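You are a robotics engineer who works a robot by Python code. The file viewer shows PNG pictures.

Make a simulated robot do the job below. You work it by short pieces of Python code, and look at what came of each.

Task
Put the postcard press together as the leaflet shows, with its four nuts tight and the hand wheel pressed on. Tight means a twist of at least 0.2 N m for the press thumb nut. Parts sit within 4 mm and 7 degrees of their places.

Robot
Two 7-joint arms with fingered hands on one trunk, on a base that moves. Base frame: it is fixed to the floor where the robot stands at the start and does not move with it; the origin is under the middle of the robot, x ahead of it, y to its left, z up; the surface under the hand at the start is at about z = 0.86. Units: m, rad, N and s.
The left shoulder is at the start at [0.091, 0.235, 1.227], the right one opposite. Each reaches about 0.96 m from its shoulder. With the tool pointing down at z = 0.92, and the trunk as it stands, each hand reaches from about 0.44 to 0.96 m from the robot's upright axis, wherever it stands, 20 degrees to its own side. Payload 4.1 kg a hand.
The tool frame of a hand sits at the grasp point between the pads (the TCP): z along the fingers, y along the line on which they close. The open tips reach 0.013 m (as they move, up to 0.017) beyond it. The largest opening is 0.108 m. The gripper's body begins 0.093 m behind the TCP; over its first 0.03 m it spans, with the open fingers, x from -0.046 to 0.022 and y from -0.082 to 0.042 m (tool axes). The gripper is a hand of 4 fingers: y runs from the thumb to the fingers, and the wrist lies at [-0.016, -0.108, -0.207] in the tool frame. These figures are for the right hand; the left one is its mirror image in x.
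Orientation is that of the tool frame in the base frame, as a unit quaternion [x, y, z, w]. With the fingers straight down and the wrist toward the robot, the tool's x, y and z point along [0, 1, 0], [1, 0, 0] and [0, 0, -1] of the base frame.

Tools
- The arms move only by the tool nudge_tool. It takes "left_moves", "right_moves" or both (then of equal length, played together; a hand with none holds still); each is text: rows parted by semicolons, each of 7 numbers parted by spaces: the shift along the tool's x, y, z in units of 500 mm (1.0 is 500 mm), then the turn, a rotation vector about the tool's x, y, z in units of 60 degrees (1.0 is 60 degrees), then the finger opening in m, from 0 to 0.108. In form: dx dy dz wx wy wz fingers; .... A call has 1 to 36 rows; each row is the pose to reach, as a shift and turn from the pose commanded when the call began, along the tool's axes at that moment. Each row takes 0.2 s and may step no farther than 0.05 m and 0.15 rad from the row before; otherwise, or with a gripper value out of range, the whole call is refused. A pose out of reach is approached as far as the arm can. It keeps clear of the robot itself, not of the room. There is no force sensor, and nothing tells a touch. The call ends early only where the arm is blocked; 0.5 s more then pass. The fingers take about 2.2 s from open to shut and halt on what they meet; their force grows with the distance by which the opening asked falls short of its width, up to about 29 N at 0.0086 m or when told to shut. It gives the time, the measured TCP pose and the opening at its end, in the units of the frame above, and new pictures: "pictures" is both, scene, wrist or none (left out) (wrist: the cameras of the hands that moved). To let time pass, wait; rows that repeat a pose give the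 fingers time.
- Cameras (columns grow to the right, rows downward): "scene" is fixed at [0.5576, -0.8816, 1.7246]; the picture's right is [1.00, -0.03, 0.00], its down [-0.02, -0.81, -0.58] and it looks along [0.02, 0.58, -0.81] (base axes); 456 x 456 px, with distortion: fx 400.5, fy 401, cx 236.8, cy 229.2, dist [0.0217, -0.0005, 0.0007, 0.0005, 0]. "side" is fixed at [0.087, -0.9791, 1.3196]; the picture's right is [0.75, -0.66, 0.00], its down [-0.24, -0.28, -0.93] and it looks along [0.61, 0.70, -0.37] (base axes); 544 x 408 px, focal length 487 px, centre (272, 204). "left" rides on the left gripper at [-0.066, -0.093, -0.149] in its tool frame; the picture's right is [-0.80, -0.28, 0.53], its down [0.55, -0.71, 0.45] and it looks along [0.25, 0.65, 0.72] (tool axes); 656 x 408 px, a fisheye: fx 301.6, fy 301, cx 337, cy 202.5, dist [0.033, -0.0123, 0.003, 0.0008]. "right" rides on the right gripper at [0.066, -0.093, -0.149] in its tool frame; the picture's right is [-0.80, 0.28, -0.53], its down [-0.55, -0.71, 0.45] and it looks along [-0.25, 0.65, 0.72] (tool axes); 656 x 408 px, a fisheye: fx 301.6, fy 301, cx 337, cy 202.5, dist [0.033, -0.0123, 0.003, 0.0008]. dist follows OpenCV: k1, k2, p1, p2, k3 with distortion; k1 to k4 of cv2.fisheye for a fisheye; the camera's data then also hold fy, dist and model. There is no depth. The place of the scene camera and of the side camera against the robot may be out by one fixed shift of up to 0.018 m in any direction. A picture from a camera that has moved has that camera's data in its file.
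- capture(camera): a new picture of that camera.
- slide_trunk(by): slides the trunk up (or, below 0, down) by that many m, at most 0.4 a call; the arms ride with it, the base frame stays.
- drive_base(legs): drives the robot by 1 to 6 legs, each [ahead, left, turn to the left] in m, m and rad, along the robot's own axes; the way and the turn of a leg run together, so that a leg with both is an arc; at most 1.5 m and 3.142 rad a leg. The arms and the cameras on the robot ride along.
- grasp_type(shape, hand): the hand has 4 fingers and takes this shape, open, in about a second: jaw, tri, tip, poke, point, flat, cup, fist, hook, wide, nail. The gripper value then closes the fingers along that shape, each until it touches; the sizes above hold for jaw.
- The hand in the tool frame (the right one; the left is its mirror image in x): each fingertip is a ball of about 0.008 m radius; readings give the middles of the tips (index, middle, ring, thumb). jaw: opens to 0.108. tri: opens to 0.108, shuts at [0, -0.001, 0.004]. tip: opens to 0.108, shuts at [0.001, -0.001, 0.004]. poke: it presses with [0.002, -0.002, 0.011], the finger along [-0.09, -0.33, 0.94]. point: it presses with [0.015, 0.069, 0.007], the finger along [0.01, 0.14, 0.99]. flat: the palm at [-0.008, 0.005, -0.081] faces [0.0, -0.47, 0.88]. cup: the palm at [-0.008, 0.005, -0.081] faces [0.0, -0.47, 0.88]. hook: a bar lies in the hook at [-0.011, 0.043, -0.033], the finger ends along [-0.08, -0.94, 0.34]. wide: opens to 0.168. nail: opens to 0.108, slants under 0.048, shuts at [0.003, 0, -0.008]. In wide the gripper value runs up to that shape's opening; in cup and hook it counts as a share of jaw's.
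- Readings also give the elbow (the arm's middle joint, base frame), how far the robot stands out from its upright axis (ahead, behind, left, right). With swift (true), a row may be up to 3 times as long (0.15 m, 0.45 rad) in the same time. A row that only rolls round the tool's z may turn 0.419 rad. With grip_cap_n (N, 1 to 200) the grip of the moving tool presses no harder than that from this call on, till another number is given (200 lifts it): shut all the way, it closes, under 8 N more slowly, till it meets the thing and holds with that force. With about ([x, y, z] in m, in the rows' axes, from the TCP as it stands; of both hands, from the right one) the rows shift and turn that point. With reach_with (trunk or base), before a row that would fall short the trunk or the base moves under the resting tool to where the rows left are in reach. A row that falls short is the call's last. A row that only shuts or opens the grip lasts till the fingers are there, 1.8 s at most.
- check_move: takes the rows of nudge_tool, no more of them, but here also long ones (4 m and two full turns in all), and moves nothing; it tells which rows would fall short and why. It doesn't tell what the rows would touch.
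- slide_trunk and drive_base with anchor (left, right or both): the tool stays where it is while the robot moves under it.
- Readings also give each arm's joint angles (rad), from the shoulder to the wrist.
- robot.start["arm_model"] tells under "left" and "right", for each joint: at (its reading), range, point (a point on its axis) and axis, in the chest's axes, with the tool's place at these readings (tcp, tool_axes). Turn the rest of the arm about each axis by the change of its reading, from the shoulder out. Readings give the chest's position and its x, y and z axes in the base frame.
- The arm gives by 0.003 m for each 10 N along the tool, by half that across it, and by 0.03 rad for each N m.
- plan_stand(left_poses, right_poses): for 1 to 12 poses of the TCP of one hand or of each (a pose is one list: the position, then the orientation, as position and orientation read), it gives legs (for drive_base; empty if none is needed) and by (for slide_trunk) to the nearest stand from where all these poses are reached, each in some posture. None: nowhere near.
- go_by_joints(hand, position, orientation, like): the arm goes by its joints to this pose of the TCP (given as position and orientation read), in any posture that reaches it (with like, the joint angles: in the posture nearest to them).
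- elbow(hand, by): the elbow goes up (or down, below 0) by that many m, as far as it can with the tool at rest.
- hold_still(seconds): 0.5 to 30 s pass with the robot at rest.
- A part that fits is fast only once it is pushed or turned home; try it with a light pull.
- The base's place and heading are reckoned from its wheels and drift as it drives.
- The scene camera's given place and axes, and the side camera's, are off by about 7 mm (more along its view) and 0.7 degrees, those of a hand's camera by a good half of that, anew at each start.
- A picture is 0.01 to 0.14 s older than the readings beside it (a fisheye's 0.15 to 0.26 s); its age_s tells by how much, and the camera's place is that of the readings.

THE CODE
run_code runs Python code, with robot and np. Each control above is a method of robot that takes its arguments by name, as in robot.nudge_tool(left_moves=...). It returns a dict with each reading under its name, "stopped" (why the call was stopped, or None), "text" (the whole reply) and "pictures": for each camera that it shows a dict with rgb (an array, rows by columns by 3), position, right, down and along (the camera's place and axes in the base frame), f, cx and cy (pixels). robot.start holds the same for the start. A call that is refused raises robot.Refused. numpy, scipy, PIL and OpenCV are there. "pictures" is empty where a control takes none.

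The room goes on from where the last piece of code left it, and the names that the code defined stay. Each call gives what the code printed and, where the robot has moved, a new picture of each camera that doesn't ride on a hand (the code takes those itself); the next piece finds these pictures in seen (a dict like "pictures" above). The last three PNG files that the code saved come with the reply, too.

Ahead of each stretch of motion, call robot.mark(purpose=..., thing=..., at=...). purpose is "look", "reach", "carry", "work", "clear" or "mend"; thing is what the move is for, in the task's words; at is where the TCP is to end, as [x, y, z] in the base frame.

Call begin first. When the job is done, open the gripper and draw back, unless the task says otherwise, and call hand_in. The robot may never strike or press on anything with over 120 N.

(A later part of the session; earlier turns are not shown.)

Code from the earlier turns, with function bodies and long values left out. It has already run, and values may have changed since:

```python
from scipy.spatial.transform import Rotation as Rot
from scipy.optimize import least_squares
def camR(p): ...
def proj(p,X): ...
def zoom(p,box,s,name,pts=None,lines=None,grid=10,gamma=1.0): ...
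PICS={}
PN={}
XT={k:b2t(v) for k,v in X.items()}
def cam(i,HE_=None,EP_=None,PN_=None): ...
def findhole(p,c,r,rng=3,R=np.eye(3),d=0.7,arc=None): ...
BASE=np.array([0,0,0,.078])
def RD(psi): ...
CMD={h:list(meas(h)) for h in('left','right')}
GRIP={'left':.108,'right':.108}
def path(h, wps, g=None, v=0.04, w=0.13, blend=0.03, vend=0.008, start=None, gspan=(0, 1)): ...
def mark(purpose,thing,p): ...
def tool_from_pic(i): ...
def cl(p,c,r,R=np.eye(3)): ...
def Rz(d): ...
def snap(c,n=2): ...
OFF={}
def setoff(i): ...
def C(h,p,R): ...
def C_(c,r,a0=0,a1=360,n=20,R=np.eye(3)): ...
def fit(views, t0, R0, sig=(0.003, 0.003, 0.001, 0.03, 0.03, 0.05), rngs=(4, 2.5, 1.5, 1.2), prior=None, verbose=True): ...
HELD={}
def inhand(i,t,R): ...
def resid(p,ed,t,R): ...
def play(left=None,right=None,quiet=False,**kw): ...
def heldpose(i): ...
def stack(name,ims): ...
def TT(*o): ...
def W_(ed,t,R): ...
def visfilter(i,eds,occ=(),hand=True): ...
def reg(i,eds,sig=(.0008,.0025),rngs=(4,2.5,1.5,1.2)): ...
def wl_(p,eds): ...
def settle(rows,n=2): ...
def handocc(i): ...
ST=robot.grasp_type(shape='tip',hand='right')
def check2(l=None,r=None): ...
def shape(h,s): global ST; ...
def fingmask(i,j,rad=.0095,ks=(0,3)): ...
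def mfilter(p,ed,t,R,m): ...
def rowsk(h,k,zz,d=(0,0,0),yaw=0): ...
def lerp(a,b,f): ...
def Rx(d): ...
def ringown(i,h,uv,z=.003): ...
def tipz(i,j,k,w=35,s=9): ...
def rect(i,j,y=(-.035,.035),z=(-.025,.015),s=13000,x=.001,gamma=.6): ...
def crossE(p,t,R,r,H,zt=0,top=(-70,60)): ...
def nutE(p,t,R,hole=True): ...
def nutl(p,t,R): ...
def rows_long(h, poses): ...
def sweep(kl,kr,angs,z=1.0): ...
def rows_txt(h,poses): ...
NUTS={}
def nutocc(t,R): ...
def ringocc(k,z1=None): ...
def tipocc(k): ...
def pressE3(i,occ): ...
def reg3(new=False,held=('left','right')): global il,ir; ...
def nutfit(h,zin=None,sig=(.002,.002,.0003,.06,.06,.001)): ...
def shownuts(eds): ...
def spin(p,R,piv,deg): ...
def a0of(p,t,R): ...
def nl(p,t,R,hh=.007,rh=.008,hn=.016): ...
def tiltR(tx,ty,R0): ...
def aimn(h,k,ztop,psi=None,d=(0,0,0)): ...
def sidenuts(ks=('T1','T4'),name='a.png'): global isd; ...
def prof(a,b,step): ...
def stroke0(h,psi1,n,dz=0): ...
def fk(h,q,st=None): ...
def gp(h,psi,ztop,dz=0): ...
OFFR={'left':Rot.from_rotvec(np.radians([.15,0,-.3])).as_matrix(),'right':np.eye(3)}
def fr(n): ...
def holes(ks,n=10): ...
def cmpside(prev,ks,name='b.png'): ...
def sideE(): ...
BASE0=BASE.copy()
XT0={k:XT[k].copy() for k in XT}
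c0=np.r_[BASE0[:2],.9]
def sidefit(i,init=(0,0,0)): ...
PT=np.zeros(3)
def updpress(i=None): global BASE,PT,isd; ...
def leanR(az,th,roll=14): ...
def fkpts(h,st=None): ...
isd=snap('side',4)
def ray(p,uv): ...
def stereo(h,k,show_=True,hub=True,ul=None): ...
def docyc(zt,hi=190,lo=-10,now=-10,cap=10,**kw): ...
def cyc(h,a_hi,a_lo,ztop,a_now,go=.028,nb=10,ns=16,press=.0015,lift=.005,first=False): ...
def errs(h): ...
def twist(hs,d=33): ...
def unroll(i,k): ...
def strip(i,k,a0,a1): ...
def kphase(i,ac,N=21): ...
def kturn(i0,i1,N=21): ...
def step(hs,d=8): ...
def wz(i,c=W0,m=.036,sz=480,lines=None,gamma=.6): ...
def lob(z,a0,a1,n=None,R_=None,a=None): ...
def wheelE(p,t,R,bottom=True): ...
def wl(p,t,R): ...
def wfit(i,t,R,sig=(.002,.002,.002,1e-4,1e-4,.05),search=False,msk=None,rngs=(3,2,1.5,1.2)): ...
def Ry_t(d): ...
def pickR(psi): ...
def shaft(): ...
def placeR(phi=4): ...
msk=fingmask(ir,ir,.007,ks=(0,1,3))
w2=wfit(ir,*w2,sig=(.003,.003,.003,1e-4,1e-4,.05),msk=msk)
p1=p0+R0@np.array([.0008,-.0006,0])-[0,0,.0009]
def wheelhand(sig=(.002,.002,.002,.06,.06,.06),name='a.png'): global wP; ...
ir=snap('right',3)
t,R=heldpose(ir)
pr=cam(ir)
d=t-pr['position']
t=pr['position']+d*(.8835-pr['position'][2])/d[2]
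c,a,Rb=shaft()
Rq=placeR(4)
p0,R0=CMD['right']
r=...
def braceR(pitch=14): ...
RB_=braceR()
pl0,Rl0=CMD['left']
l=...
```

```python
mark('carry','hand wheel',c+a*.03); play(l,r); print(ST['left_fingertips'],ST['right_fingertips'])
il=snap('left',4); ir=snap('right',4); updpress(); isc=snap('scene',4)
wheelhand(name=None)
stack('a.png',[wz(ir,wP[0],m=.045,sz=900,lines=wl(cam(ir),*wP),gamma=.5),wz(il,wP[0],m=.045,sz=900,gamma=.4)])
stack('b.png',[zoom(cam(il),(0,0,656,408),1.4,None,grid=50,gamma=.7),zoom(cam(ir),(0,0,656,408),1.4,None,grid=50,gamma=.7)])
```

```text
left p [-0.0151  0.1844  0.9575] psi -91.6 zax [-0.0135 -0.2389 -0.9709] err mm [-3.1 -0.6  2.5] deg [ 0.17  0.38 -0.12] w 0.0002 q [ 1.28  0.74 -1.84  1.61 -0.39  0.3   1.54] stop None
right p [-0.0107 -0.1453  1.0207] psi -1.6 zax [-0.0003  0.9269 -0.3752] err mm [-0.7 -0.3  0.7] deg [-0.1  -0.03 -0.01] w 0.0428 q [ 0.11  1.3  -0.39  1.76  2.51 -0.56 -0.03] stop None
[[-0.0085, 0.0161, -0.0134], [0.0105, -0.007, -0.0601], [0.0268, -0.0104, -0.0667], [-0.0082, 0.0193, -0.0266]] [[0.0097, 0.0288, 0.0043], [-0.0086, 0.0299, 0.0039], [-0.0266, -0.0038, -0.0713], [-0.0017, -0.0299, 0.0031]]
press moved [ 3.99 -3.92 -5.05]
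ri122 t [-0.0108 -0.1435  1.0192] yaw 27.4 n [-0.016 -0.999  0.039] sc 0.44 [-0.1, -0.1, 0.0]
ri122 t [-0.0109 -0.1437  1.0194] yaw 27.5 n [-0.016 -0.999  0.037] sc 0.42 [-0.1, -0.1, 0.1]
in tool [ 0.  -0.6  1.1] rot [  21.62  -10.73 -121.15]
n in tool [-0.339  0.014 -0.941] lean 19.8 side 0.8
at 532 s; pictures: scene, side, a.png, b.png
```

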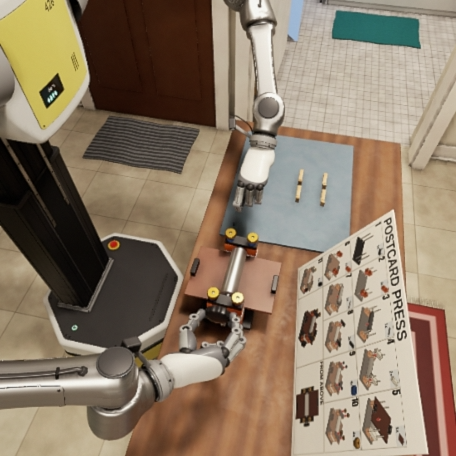

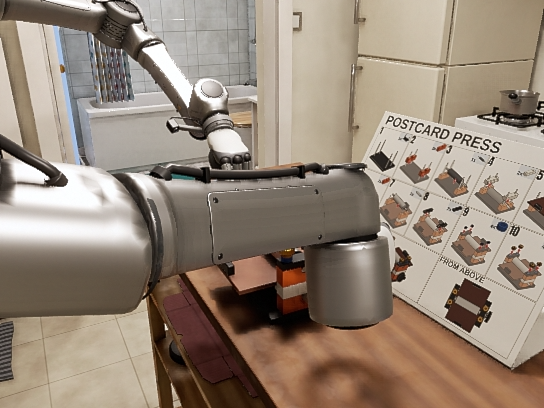

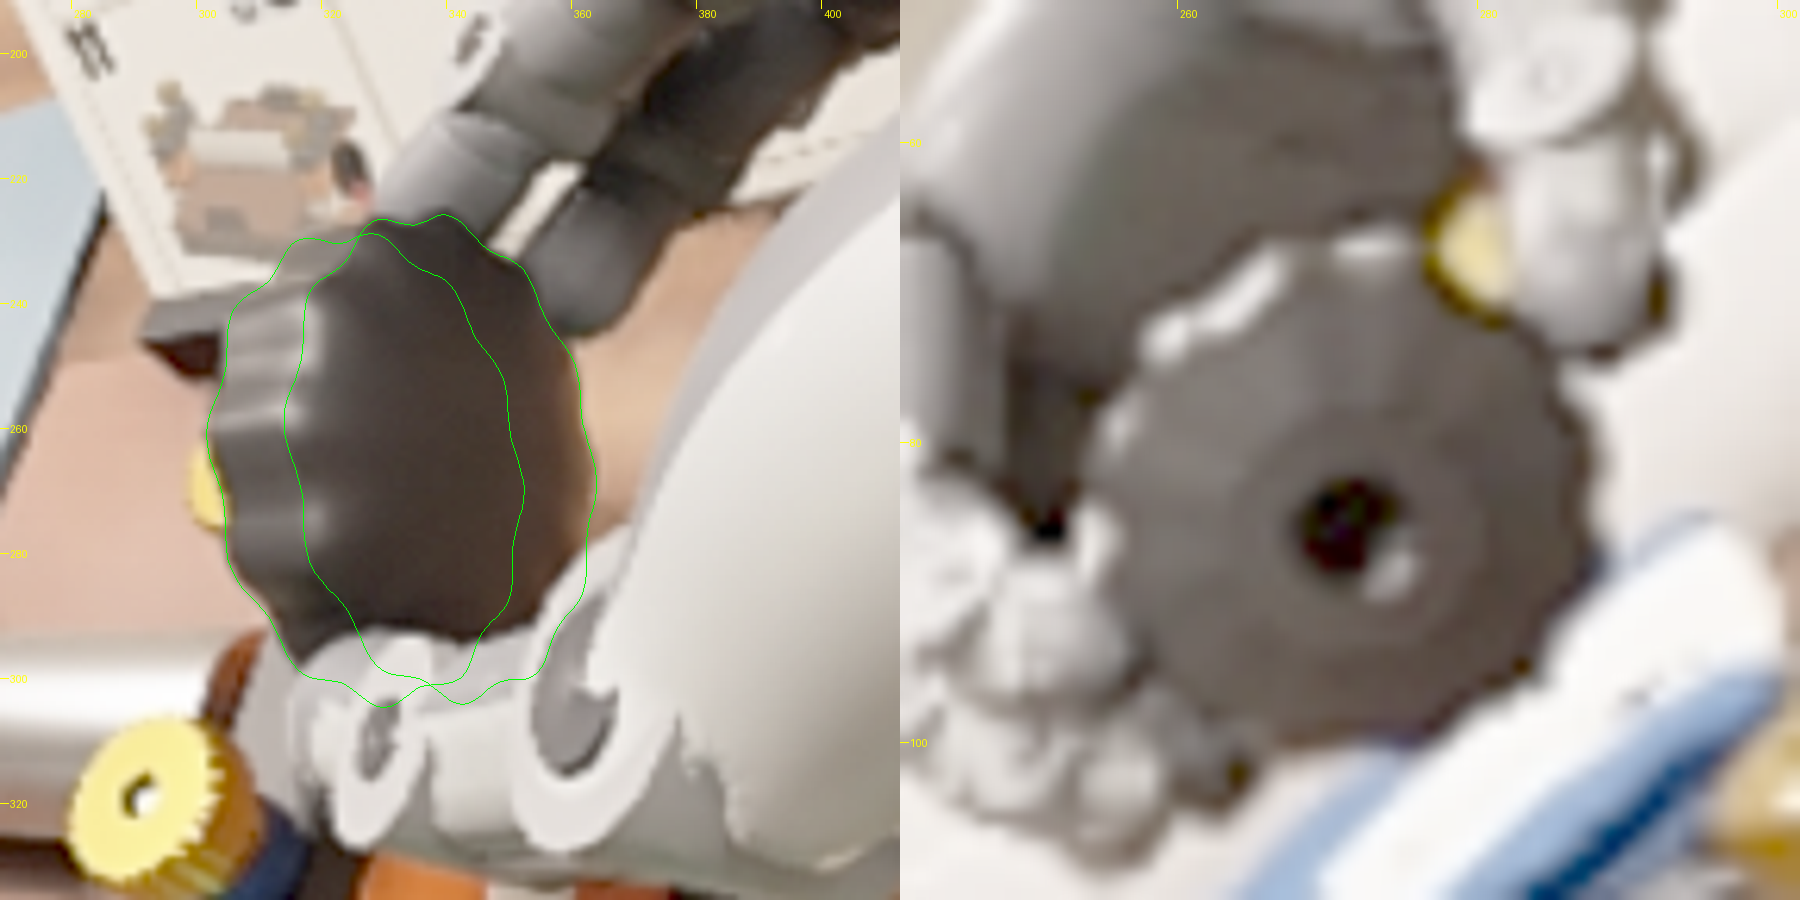

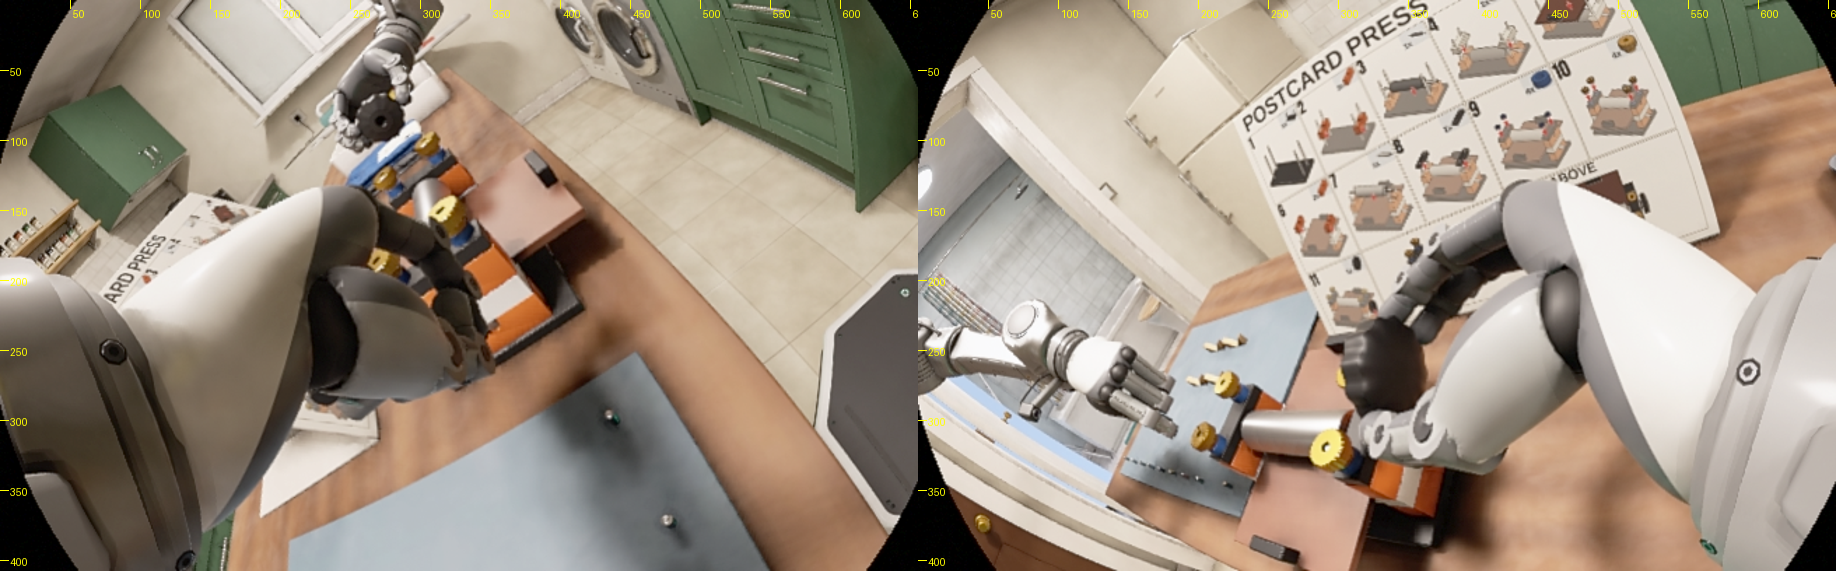

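```python
def setpress(pt):
    global PT,BASE
    PT=np.array(pt,float)
    for k in('T1','T2','T3','T4'): XT[k]=Rz(PT[2])@(XT0[k]-c0)+c0+[PT[0],PT[1],0]
    BASE=BASE0.copy(); BASE[:2]+=PT[:2]; BASE[2]+=np.radians(PT[2])
setpress([-.00262,-.0020,-1.02]); PTR=PT.copy()
def sceneholes(i):
    p=cam(i); out=[]
    for k in('T1','T2','T3','T4'):
        c_=np.r_[XT[k][:2],.9812]; t,_=fit([(p,[C_([0,0,-.001],.0118,0,360,40)])],c_,np.eye(3),sig=(.004,.004,1e-5,1e-4,1e-4,1e-4),rngs=(2.5,2,1.5,1.2),verbose=False); out.append(t[:2])
    return np.array(out)
SH0=sceneholes(isc); print((SH0-np.array([XT[k][:2] for k in('T1','T2','T3','T4')]))*1000)
def nutsE(i,occ):
    p=cam(i); out=[]
    for k in NUTS:
        c_=np.r_[XT[k][:2],NUTS[k]]; a0=a0of(p,c_,np.eye(3))
        out+=visfilter(i,W_([C_([0,0,-.0005],.0117,a0+90,a0+270,20),C_([0,0,0],.0031,0,360,12)],c_,np.eye(3)),occ)
    return out
def wheelocc(t,R): return np.vstack([t+lob(z,0,360,24)[0]*1.05@R.T for z in(0,-.018)])
def regw(new=True,n=3,cams=('left','right')):
    global il,ir
    if new: il=snap('left',n); ir=snap('right',n)
    out={}; PN.pop(il,None); PN.pop(ir,None)
    for i,j in((il,ir),(ir,il)):
        if PICS[i]['cam'] not in cams: continue
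        occ=[handocc(j),wheelocc(*heldpose(ir))]; e=pressE3(i,occ)+nutsE(i,occ); reg(i,e); setoff(i); out[i]=e
    return out
eds=regw(False); wheelhand(name=None)
def wstereo():
    global wP
    pr=cam(ir); pl=cam(il); t,R=heldpose(ir)
    uv,sc,_=findhole(pl,t-R[:,2]*.018,.005,4,R); print('bore px',uv,proj(pl,t-R[:,2]*.018))
    eR=mfilter(pr,wheelE(pr,t,R),t,R,fingmask(ir,ir,.009,ks=(0,1,3))); eL=mfilter(pl,wheelE(pl,t,R,False),t,R,fingmask(il,ir,.009,ks=(0,1,3)))+[C_([0,0,-.018],.005,0,360,16)]
    wP=fit([(pr,eR),(pl,eL)],t,R,sig=(.002,.002,.002,.05,.05,.05),rngs=(2.5,2,1.5,1.2)); print(resid(pr,eR,*wP),resid(pl,eL,*wP)); inhand(ir,*wP); n=HELD['right'][1][:,2]
    print('n in tool',n.round(3),'lean %.1f side %.1f'%(np.degrees(np.arctan2(-n[0],-n[2])),np.degrees(np.arcsin(n[1]))))
wstereo(); t,R=wP; pl=cam(il)
stack('a.png',[wz(ir,t,m=.04,sz=900,lines=wl(cam(ir),t,R),gamma=.5),wz(il,t,m=.04,sz=900,gamma=.4,lines=wl(pl,t,R)+[cl(pl,t-R[:,2]*.018,r_,R) for r_ in(.005,.011)])])
stack('b.png',[zoom(cam(il),(230,90,450,310),4,None,grid=20,gamma=.7,lines=wl_(cam(il),eds[il])),zoom(cam(ir),(180,200,400,408),4,None,grid=20,gamma=.7,lines=wl_(cam(ir),eds[ir]))])
P_,A_=fkpts('right'); print(P_[3:],A_[5],proj(cam(isd),np.array([P_[5],P_[5]-[0,0,.04],P_[5]-[0,0,.06]])))
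```

```text
[[-0.8386  2.2006]
 [-0.9822  1.3882]
 [-0.295   0.9085]
 [-0.5883  1.2519]]
reg le129 [ 0.06  0.5  -0.34  1.5  -0.66  0.89] [None, -0.6, 0.3, -0.4, 1.15, None, None, -0.1, 1.6, 1.7, 1.4, -0.5, 0.9, -0.6, None, 0.4, -0.9, 0.05, -0.6, 0.15, 0.45, -0.1, -1.6, -0.1, 0.45]
le129 true [-0.0151  0.1829  0.9579] cmd-true mm [ 3.1  2.1 -2.9] deg(tool) [-0.16  0.36 -0.1 ]
reg ri122 [ 2.35  1.89 -0.27  0.85  1.73  0.14] [1.1, 0.9, 0.7, 0.6, -0.35, -0.3, 1.1, -0.15, -0.5, 0.5, -0.15, -0.45, -0.1, 0.0, 0.1, -0.5, 0.5, -0.55, -0.2, 0.3, 0.3, -0.1, -0.05, 0.3, -0.5, 0.3, -0.95, 0.4, -0.9, 0.0]
ri122 true [-0.0111 -0.1466  1.0173] cmd-true mm [1.1 1.6 2.7] deg(tool) [ 0.32  0.02 -0.22]
ri122 t [-0.0117 -0.1455  1.0169] yaw 27.3 n [-0.018 -0.999  0.038] sc 0.42 [0.0, -0.1, 0.1]
ri122 t [-0.0118 -0.1455  1.0169] yaw 27.3 n [-0.018 -0.999  0.038] sc 0.42 [0.0, -0.1, 0.1]
in tool [ 0.  -0.6  1.1] rot [  21.58  -10.75 -121.14]
n in tool [-0.339  0.013 -0.941] lean 19.8 side 0.8
bore px [271.0823  85.8247] [[273.4823  85.2247]]
fit t [-0.0107 -0.1452  1.0171] d mm [1.1 0.3 0.2] rot deg [ 1.73 -2.7  -2.56] med 0.35 n 201 sd [0.11 0.13 0.13 0.27 0.57 0.39]
[0.0, 0.1, 0.0] [0.1, 0.5, 0.05]
in tool [0.4 0.4 1.4] rot [  21.82  -14.94 -118.74]
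n in tool [-0.371 -0.03  -0.928] lean 21.8 side -1.7
[[-0.4295 -0.3859  1.232 ]
 [-0.3242 -0.3832  1.1998]
 [-0.1219 -0.3389  1.0915]
 [-0.0888 -0.2992  1.0727]
 [-0.0125 -0.1442  1.0213]] [-0.0976 -0.3566 -0.9291] [[345.6501 276.5024]
 [343.3583 313.7757]
 [342.269  331.4921]]
at 532 s; pictures: a.png, b.png
```

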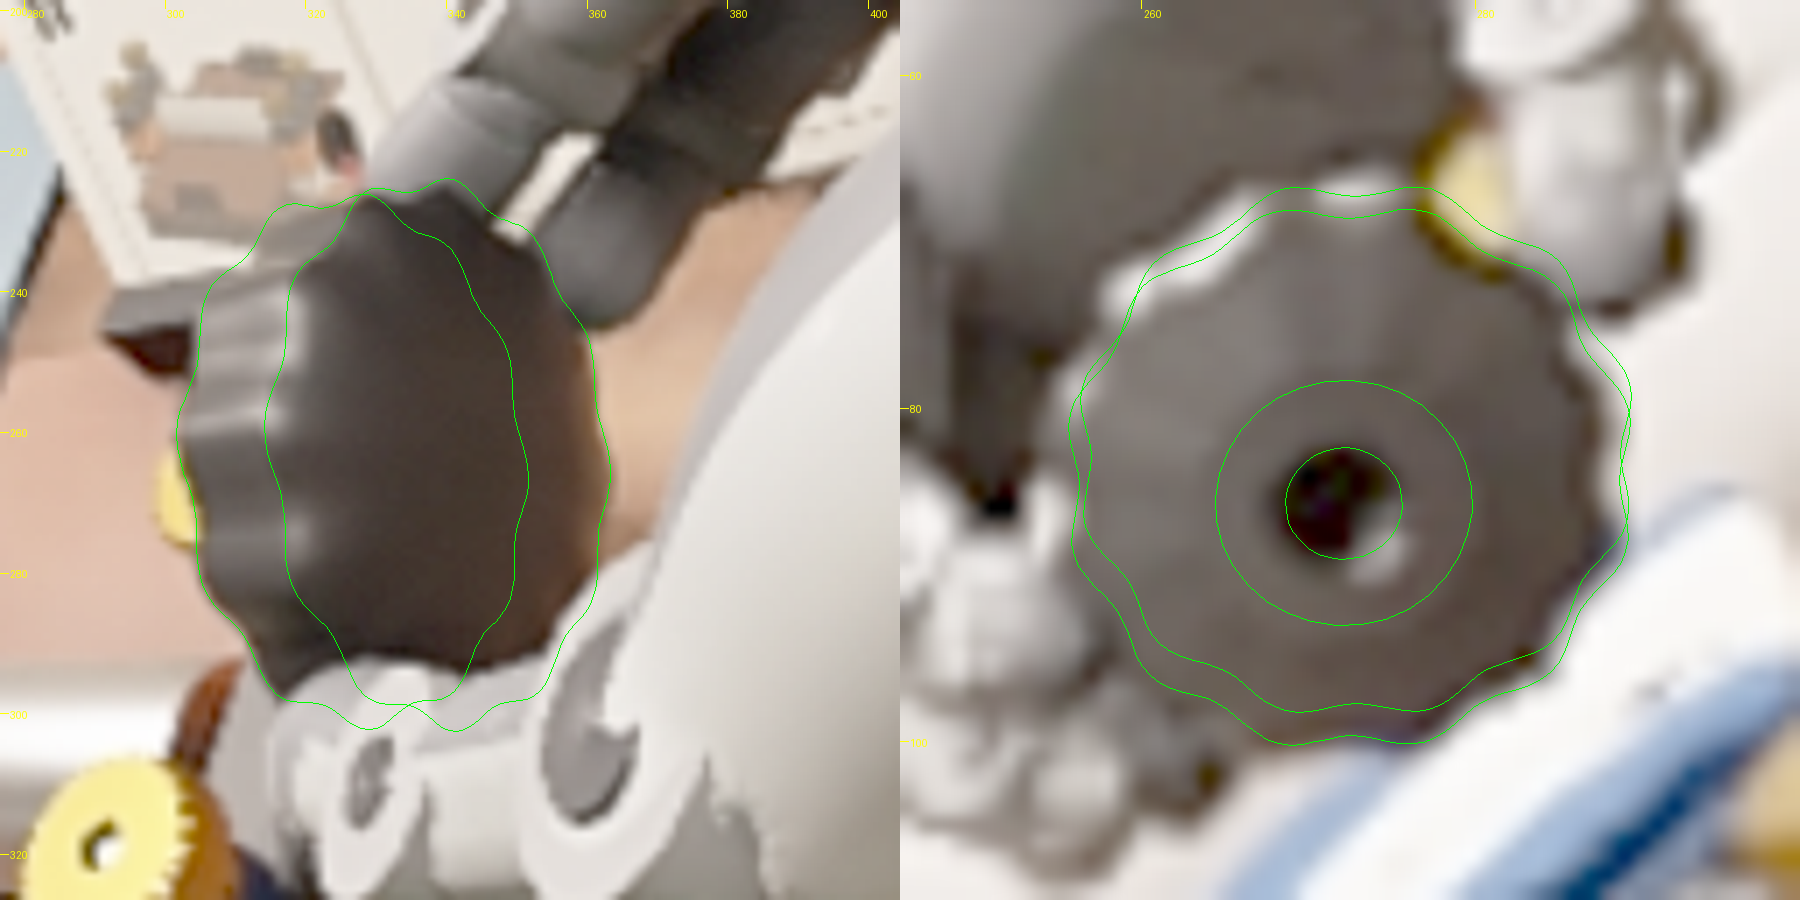

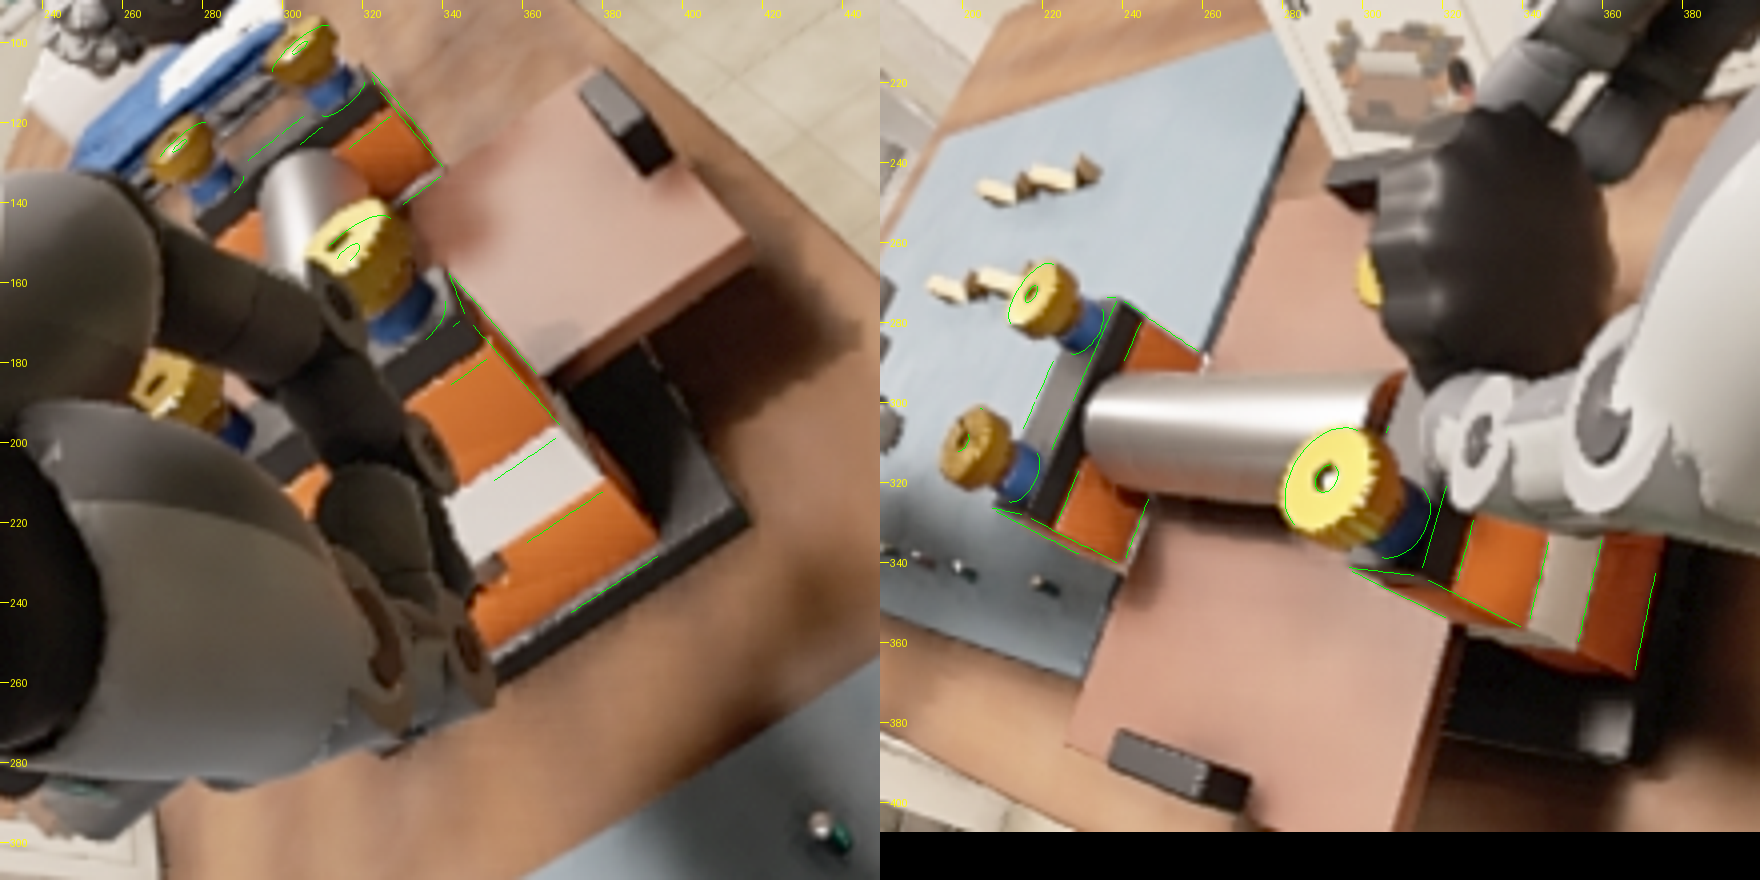

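```python
def regpts(i,W,U,sig=(.003,.004)):
    PN.pop(i,None); s=np.r_[[sig[0]]*3,[sig[1]]*3]
    def f(x): PN[i]=x; return np.r_[((proj(cam(i),np.array(W))-np.array(U))/.5).ravel(),x/s]
    x=least_squares(f,np.zeros(6),x_scale=s).x; PN[i]=x; print('regpts',(x*1000).round(1),(proj(cam(i),np.array(W))-U).round(1).ravel())
def reg_from(i,eds,sig=(.001,.002),rngs=(2.5,1.5,1.2)):
    x0=PN.get(i,np.zeros(6)).copy(); p=cam(i); c_=p['position']; Rc=camR(p)
    t,R=fit([(p,[(W-c_,Tn) for W,Tn in eds])],c_,np.eye(3),sig=[sig[0]]*3+[sig[1]]*3,rngs=rngs,verbose=False)
    PN[i]=x0+np.r_[Rc.T@(-R.T@(t-c_)),Rc.T@Rot.from_matrix(R.T).as_rotvec()]; print('reg',i,(PN[i]*1000).round(2),resid(cam(i),eds,np.zeros(3),np.eye(3)))
regpts(il,[np.r_[XT[k][:2],.9812] for k in('T1','T2','T3','T4')],np.array([(314.5,149.6),(268.3,185.2),(303,100.3),(272,124.7)]))
occ=[handocc(ir),wheelocc(*heldpose(ir))]; e=pressE3(il,occ)+nutsE(il,occ); reg_from(il,e); setoff(il)
wheelhand(name=None); wstereo(); t,R=wP; pl=cam(il)
stack('a.png',[wz(ir,t,m=.04,sz=900,lines=wl(cam(ir),t,R),gamma=.5),wz(il,t,m=.04,sz=900,gamma=.4,lines=wl(pl,t,R)+[cl(pl,t-R[:,2]*.018,r_,R) for r_ in(.005,.011)])])
zoom(cam(il),(230,90,450,310),4.5,'b.png',grid=20,gamma=.7,lines=wl_(cam(il),e))
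```

```text
regpts [ 1.3  3.8 -0.1  4.   2.4  0.3] [-0.4  0.3  0.3  0.3 -0.3 -0.5  0.5 -0.4]
reg le129 [1.34 3.19 1.36 3.95 2.42 1.84] [-1.3, 0.25, 0.4, -0.1, -0.4, -0.1, -0.9, 0.05, -0.35, -0.6, -1.0, 1.2, -0.1, 0.0, 0.3, 0.0, 0.3, 0.1, -1.0, 0.6, -1.1, 0.3, -0.9, 0.3]
le129 true [-0.0148  0.1831  0.9545] cmd-true mm [2.8 1.9 0.5] deg(tool) [-0.16  0.49 -0.29]
ri122 t [-0.0118 -0.1454  1.0168] yaw 27.4 n [-0.016 -0.999  0.039] sc 0.43 [0.0, 0.0, 0.1]
ri122 t [-0.0118 -0.1456  1.017 ] yaw 27.3 n [-0.018 -0.999  0.037] sc 0.41 [-0.05, -0.1, 0.1]
in tool [ 0.1 -0.7  1. ] rot [  21.63  -10.81 -121.12]
n in tool [-0.339  0.013 -0.941] lean 19.8 side 0.7
bore px [271.1374  85.7786] [[271.4374  83.7786]]
fit t [-0.0114 -0.145   1.0164] d mm [ 0.5  0.6 -0.6] rot deg [-0.29  0.05  0.01] med 0.27 n 198 sd [0.13 0.15 0.14 0.24 0.53 0.33]
[-0.1, 0.0, 0.0] [1.5, 0.1, -0.2]
in tool [-0.2 -0.2  1.8] rot [  21.32  -10.64 -121.21]
n in tool [-0.335  0.013 -0.942] lean 19.6 side 0.7
at 532 s; pictures: a.png, b.png
```

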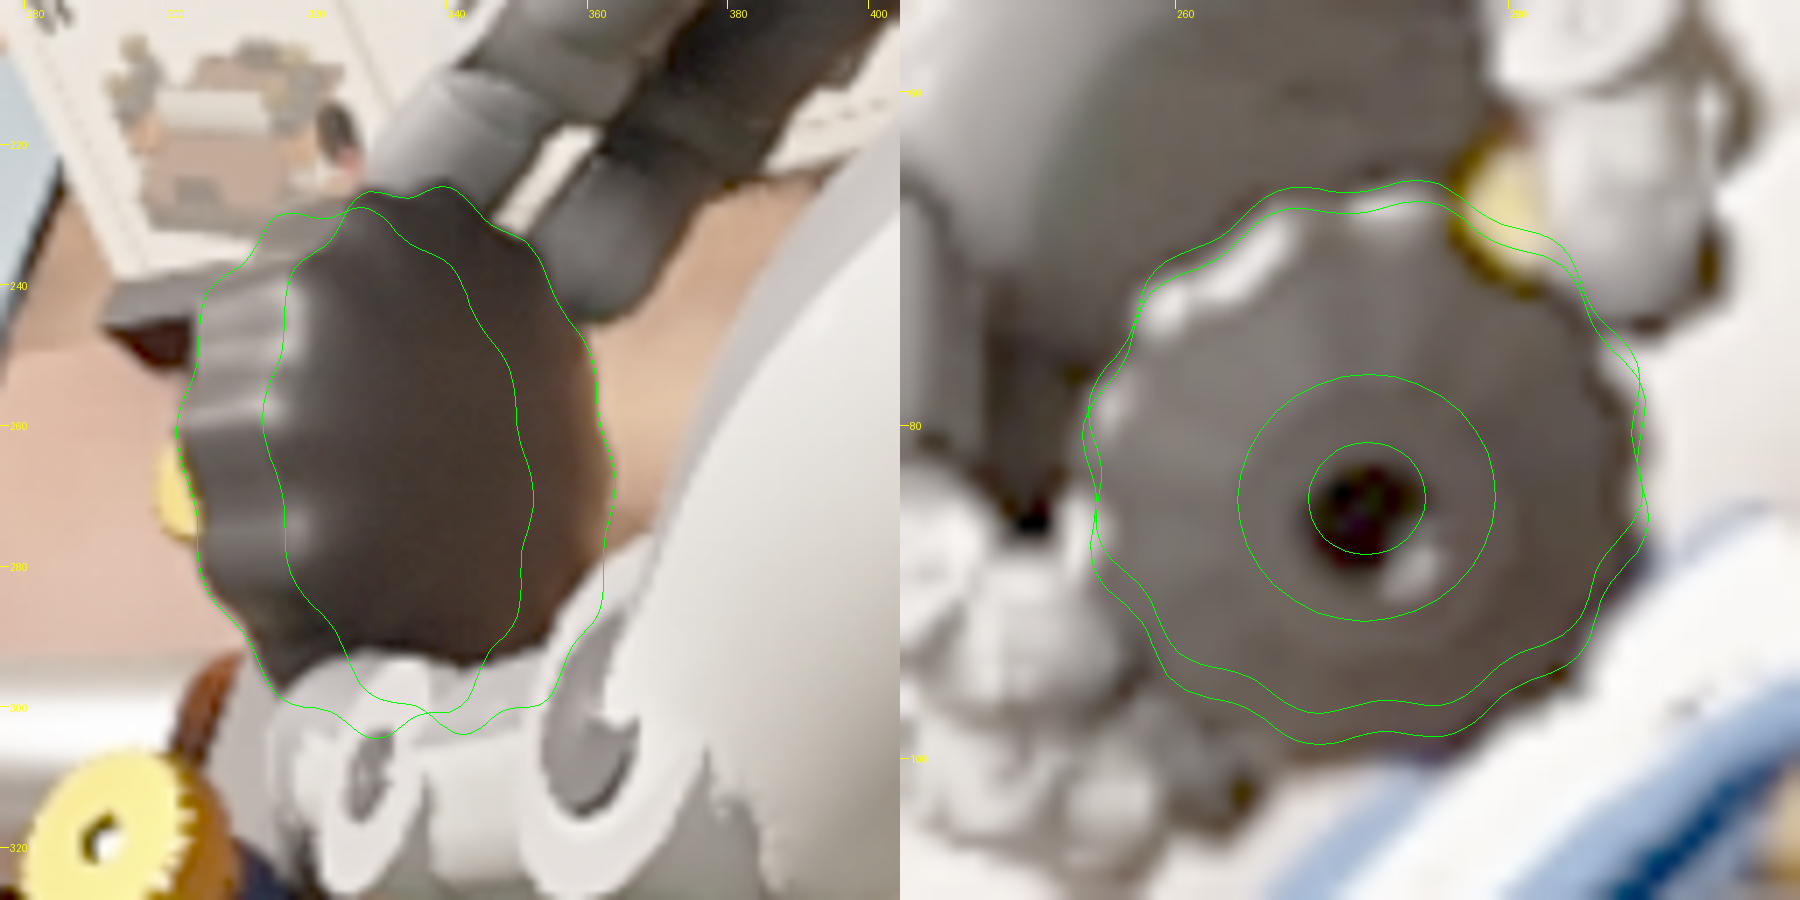

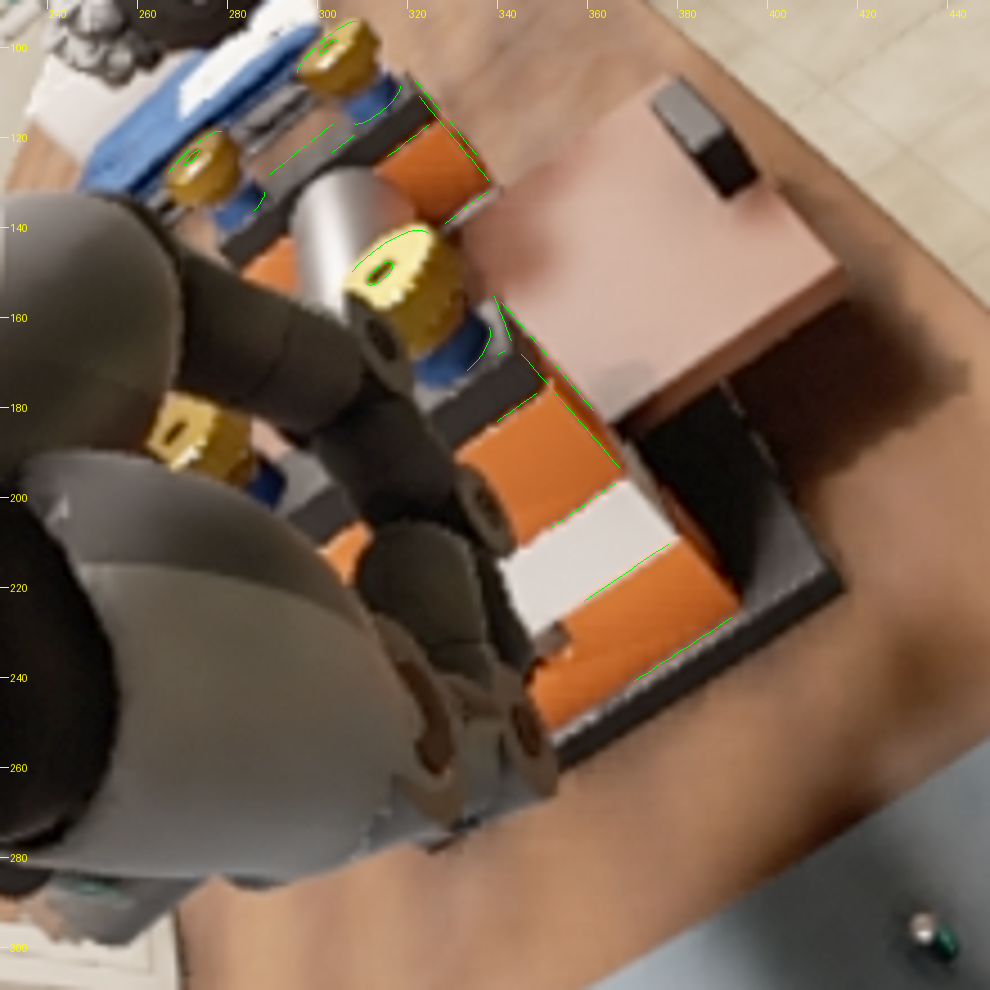

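```python
HELD['right']=(np.array([-.0006,.0004,.0024]),HELD['right'][1])
tp,tR=tool_from_pic(il); G=[]
def toolgrid(p,x=-.008):
    L=[proj(p,np.array([tp+tR@[x,y,z] for z in (-.12,0.0)])) for y in (0,.02,.04)]+[proj(p,np.array([tp+tR@[x,y,z] for y in (-.02,.05)])) for z in (0,-.02,-.04,-.1)]
    return L
ims=[]
for i,s,m in((ir,9,35),(isc,11,28),(il,4,75)):
    p=cam(i); u=proj(p,tp+tR@[0,.02,-.045])[0].round().astype(int)
    ims.append(zoom(p,(u[0]-m,u[1]-m,u[0]+m,u[1]+m),s,None,gamma=.6,grid=10 if i!=il else 20,lines=toolgrid(p),pts=proj(p,tp+PICS[il]['tips']@tR.T)))
stack('a.png',ims)
```

```text
at 532 s; pictures: a.png
```

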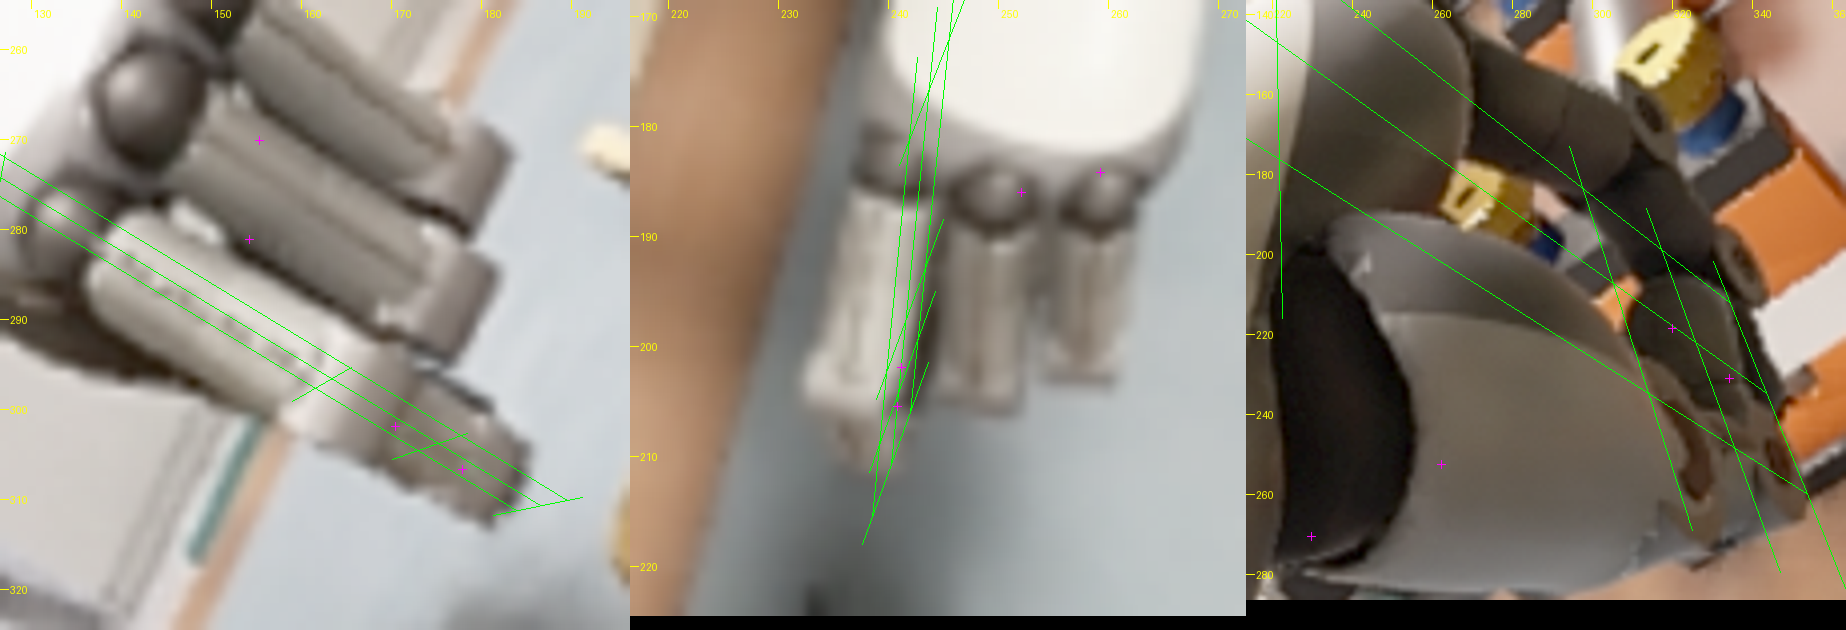

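```python
def ontool(i,uv,x,j=None):
    p=cam(i); tp,tR=tool_from_pic(j or i); o=tR.T@(p['position']-tp); d=tR.T@ray(p,uv)[0]; return o+d*(x-o[0])/d[0]
for nm,uv in(('PIP',(311.5,163.5)),('DIP',(337.5,201))):
    for x in(-.016,-.018,-.020): v=ontool(il,uv,x); print(nm,v.round(4),'fwd %.4f'%(v[1]*np.cos(np.radians(14))+v[2]*np.sin(np.radians(14))))
for nm,a_,b_ in(('PIP',(162.5,297.5),(236.8,203.5)),('DIP',(181,306),(239,210)),('midPIP',(178,288),(248.5,204.5)),('ringPIP',(179,274.5),(257.5,202))):
    v=tR.T@(TT((ir,a_),(isc,b_))-tp); print(nm,v.round(4))
```

```text
PIP [-0.016   0.0628 -0.0275] fwd 0.0542
PIP [-0.018   0.0563 -0.0327] fwd 0.0468
PIP [-0.02    0.0499 -0.0378] fwd 0.0393
DIP [-0.016   0.0392 -0.0083] fwd 0.0361
DIP [-0.018   0.0338 -0.0143] fwd 0.0294
DIP [-0.02    0.0284 -0.0202] fwd 0.0227
[-0.0288  0.1451  1.0078] [np.float64(0.18), np.float64(0.1)]
PIP [-0.013   0.05   -0.0425]
[-0.0243  0.1524  0.9754] [np.float64(0.28), np.float64(0.16)]
DIP [-0.0085  0.0351 -0.0129]
[-0.0026  0.1636  0.9874] [np.float64(0.87), np.float64(0.5)]
midPIP [ 0.0127  0.0264 -0.0275]
[0.0177 0.1717 0.9924] [np.float64(0.83), np.float64(0.47)]
ringPIP [ 0.0326  0.0191 -0.0345]
at 532 s; pictures: none, as the robot has not moved
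```

```python
def aimw(d,dd=(0,0,0)):
    c,a,Rb=shaft(); ht,hR=HELD['right']; R0=placeR(4); n=R0@hR[:,2]; Rt=Rot.from_rotvec(np.cross(n,a)).as_matrix()@R0
    return C('right',c+a*d+dd-Rt@ht,Rt)
c,a,Rb=shaft(); cL=np.r_[(XT['T1']+XT['T2'])[:2]/2,0]-a*.011; print(cL)
shape('left','jaw')
OFF['left']=(np.array([.0015,.0015,.0005]),OFFR['left'])
RBr=Rb@RD(-90); bp=cL-a*(.053+.008)-Rb[:,0]*.010+[0,0,.885]; tl=C('left',bp,RBr)
tg=aimw(.044); p0,R0=CMD['right']
r=settle(path('right',[(tg[0]+a*.008+[0,0,.03],tg[1]),tg],blend=.012,v=.025),2)
l=settle(path('left',[(tl[0]-a*.025+[0,0,.03],tl[1]),tl],g=.02,gspan=(0,.55),blend=.012,v=.014),2)
print(len(l),len(r))
if check2(l,r):
    mark('carry','hand wheel',aimw(.021)[0]); play(l,r); print(ST['left_fingertips'],ST['right_fingertips'])
    isc=snap('scene',6); print((sceneholes(isc)-SH0)*1000)
    il=snap('left',3); ir=snap('right',4)
    stack('b.png',[zoom(cam(il),(0,0,656,408),1.4,None,grid=50,gamma=.7),zoom(cam(ir),(0,0,656,408),1.4,None,grid=50,gamma=.7)])
    u=proj(cam(isc),c)[0].round().astype(int); zoom(cam(isc),(u[0]-45,u[1]-110,u[0]+55,u[1]+35),7,'a.png',gamma=.6)
    P_,A_=fkpts('right'); print(P_[3:],A_[5])
```

```text
[-0.0038  0.0891  0.    ]
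8 9
every row is in reach
left p [-0.0123  0.1511  0.8858] psi -91.6 zax [ 0.0014  0.0062 -1.    ] err mm [-1.7 -0.8  0.3] deg [ 0.2  -0.07 -0.33] w 0.0206 q [ 1.44  0.47 -2.12  1.45 -0.37  0.21  1.72] stop None
right p [-0.0081 -0.1326  0.8949] psi -1.8 zax [ 0.0074  0.9431 -0.3325] err mm [ 1.3  0.9 -1.7] deg [0.1  0.04 0.12] w 0.0435 q [ 0.11  0.99 -0.38  1.46  2.4  -0.71 -0.22] stop None
[[-0.0086, 0.0161, 0.0039], [0.0101, 0.0172, 0.0043], [0.0267, 0.019, 0.0005], [0.0013, -0.0197, 0.0031]] [[0.0095, 0.0284, 0.0043], [-0.0094, 0.0293, 0.0049], [-0.0266, -0.0038, -0.0713], [-0.0029, -0.0299, 0.003]]
[[ 0.2109 -0.2485]
 [-0.2285  0.2887]
 [ 0.0324 -0.0931]
 [ 0.0528 -0.107 ]]
[[-0.4196 -0.3335  1.1257]
 [-0.3197 -0.3461  1.0808]
 [-0.1213 -0.3287  0.9584]
 [-0.088  -0.2884  0.9415]
 [-0.0106 -0.1318  0.8971]] [-0.2401 -0.1994 -0.95  ]
at 535 s; pictures: scene, side, b.png, a.png
```

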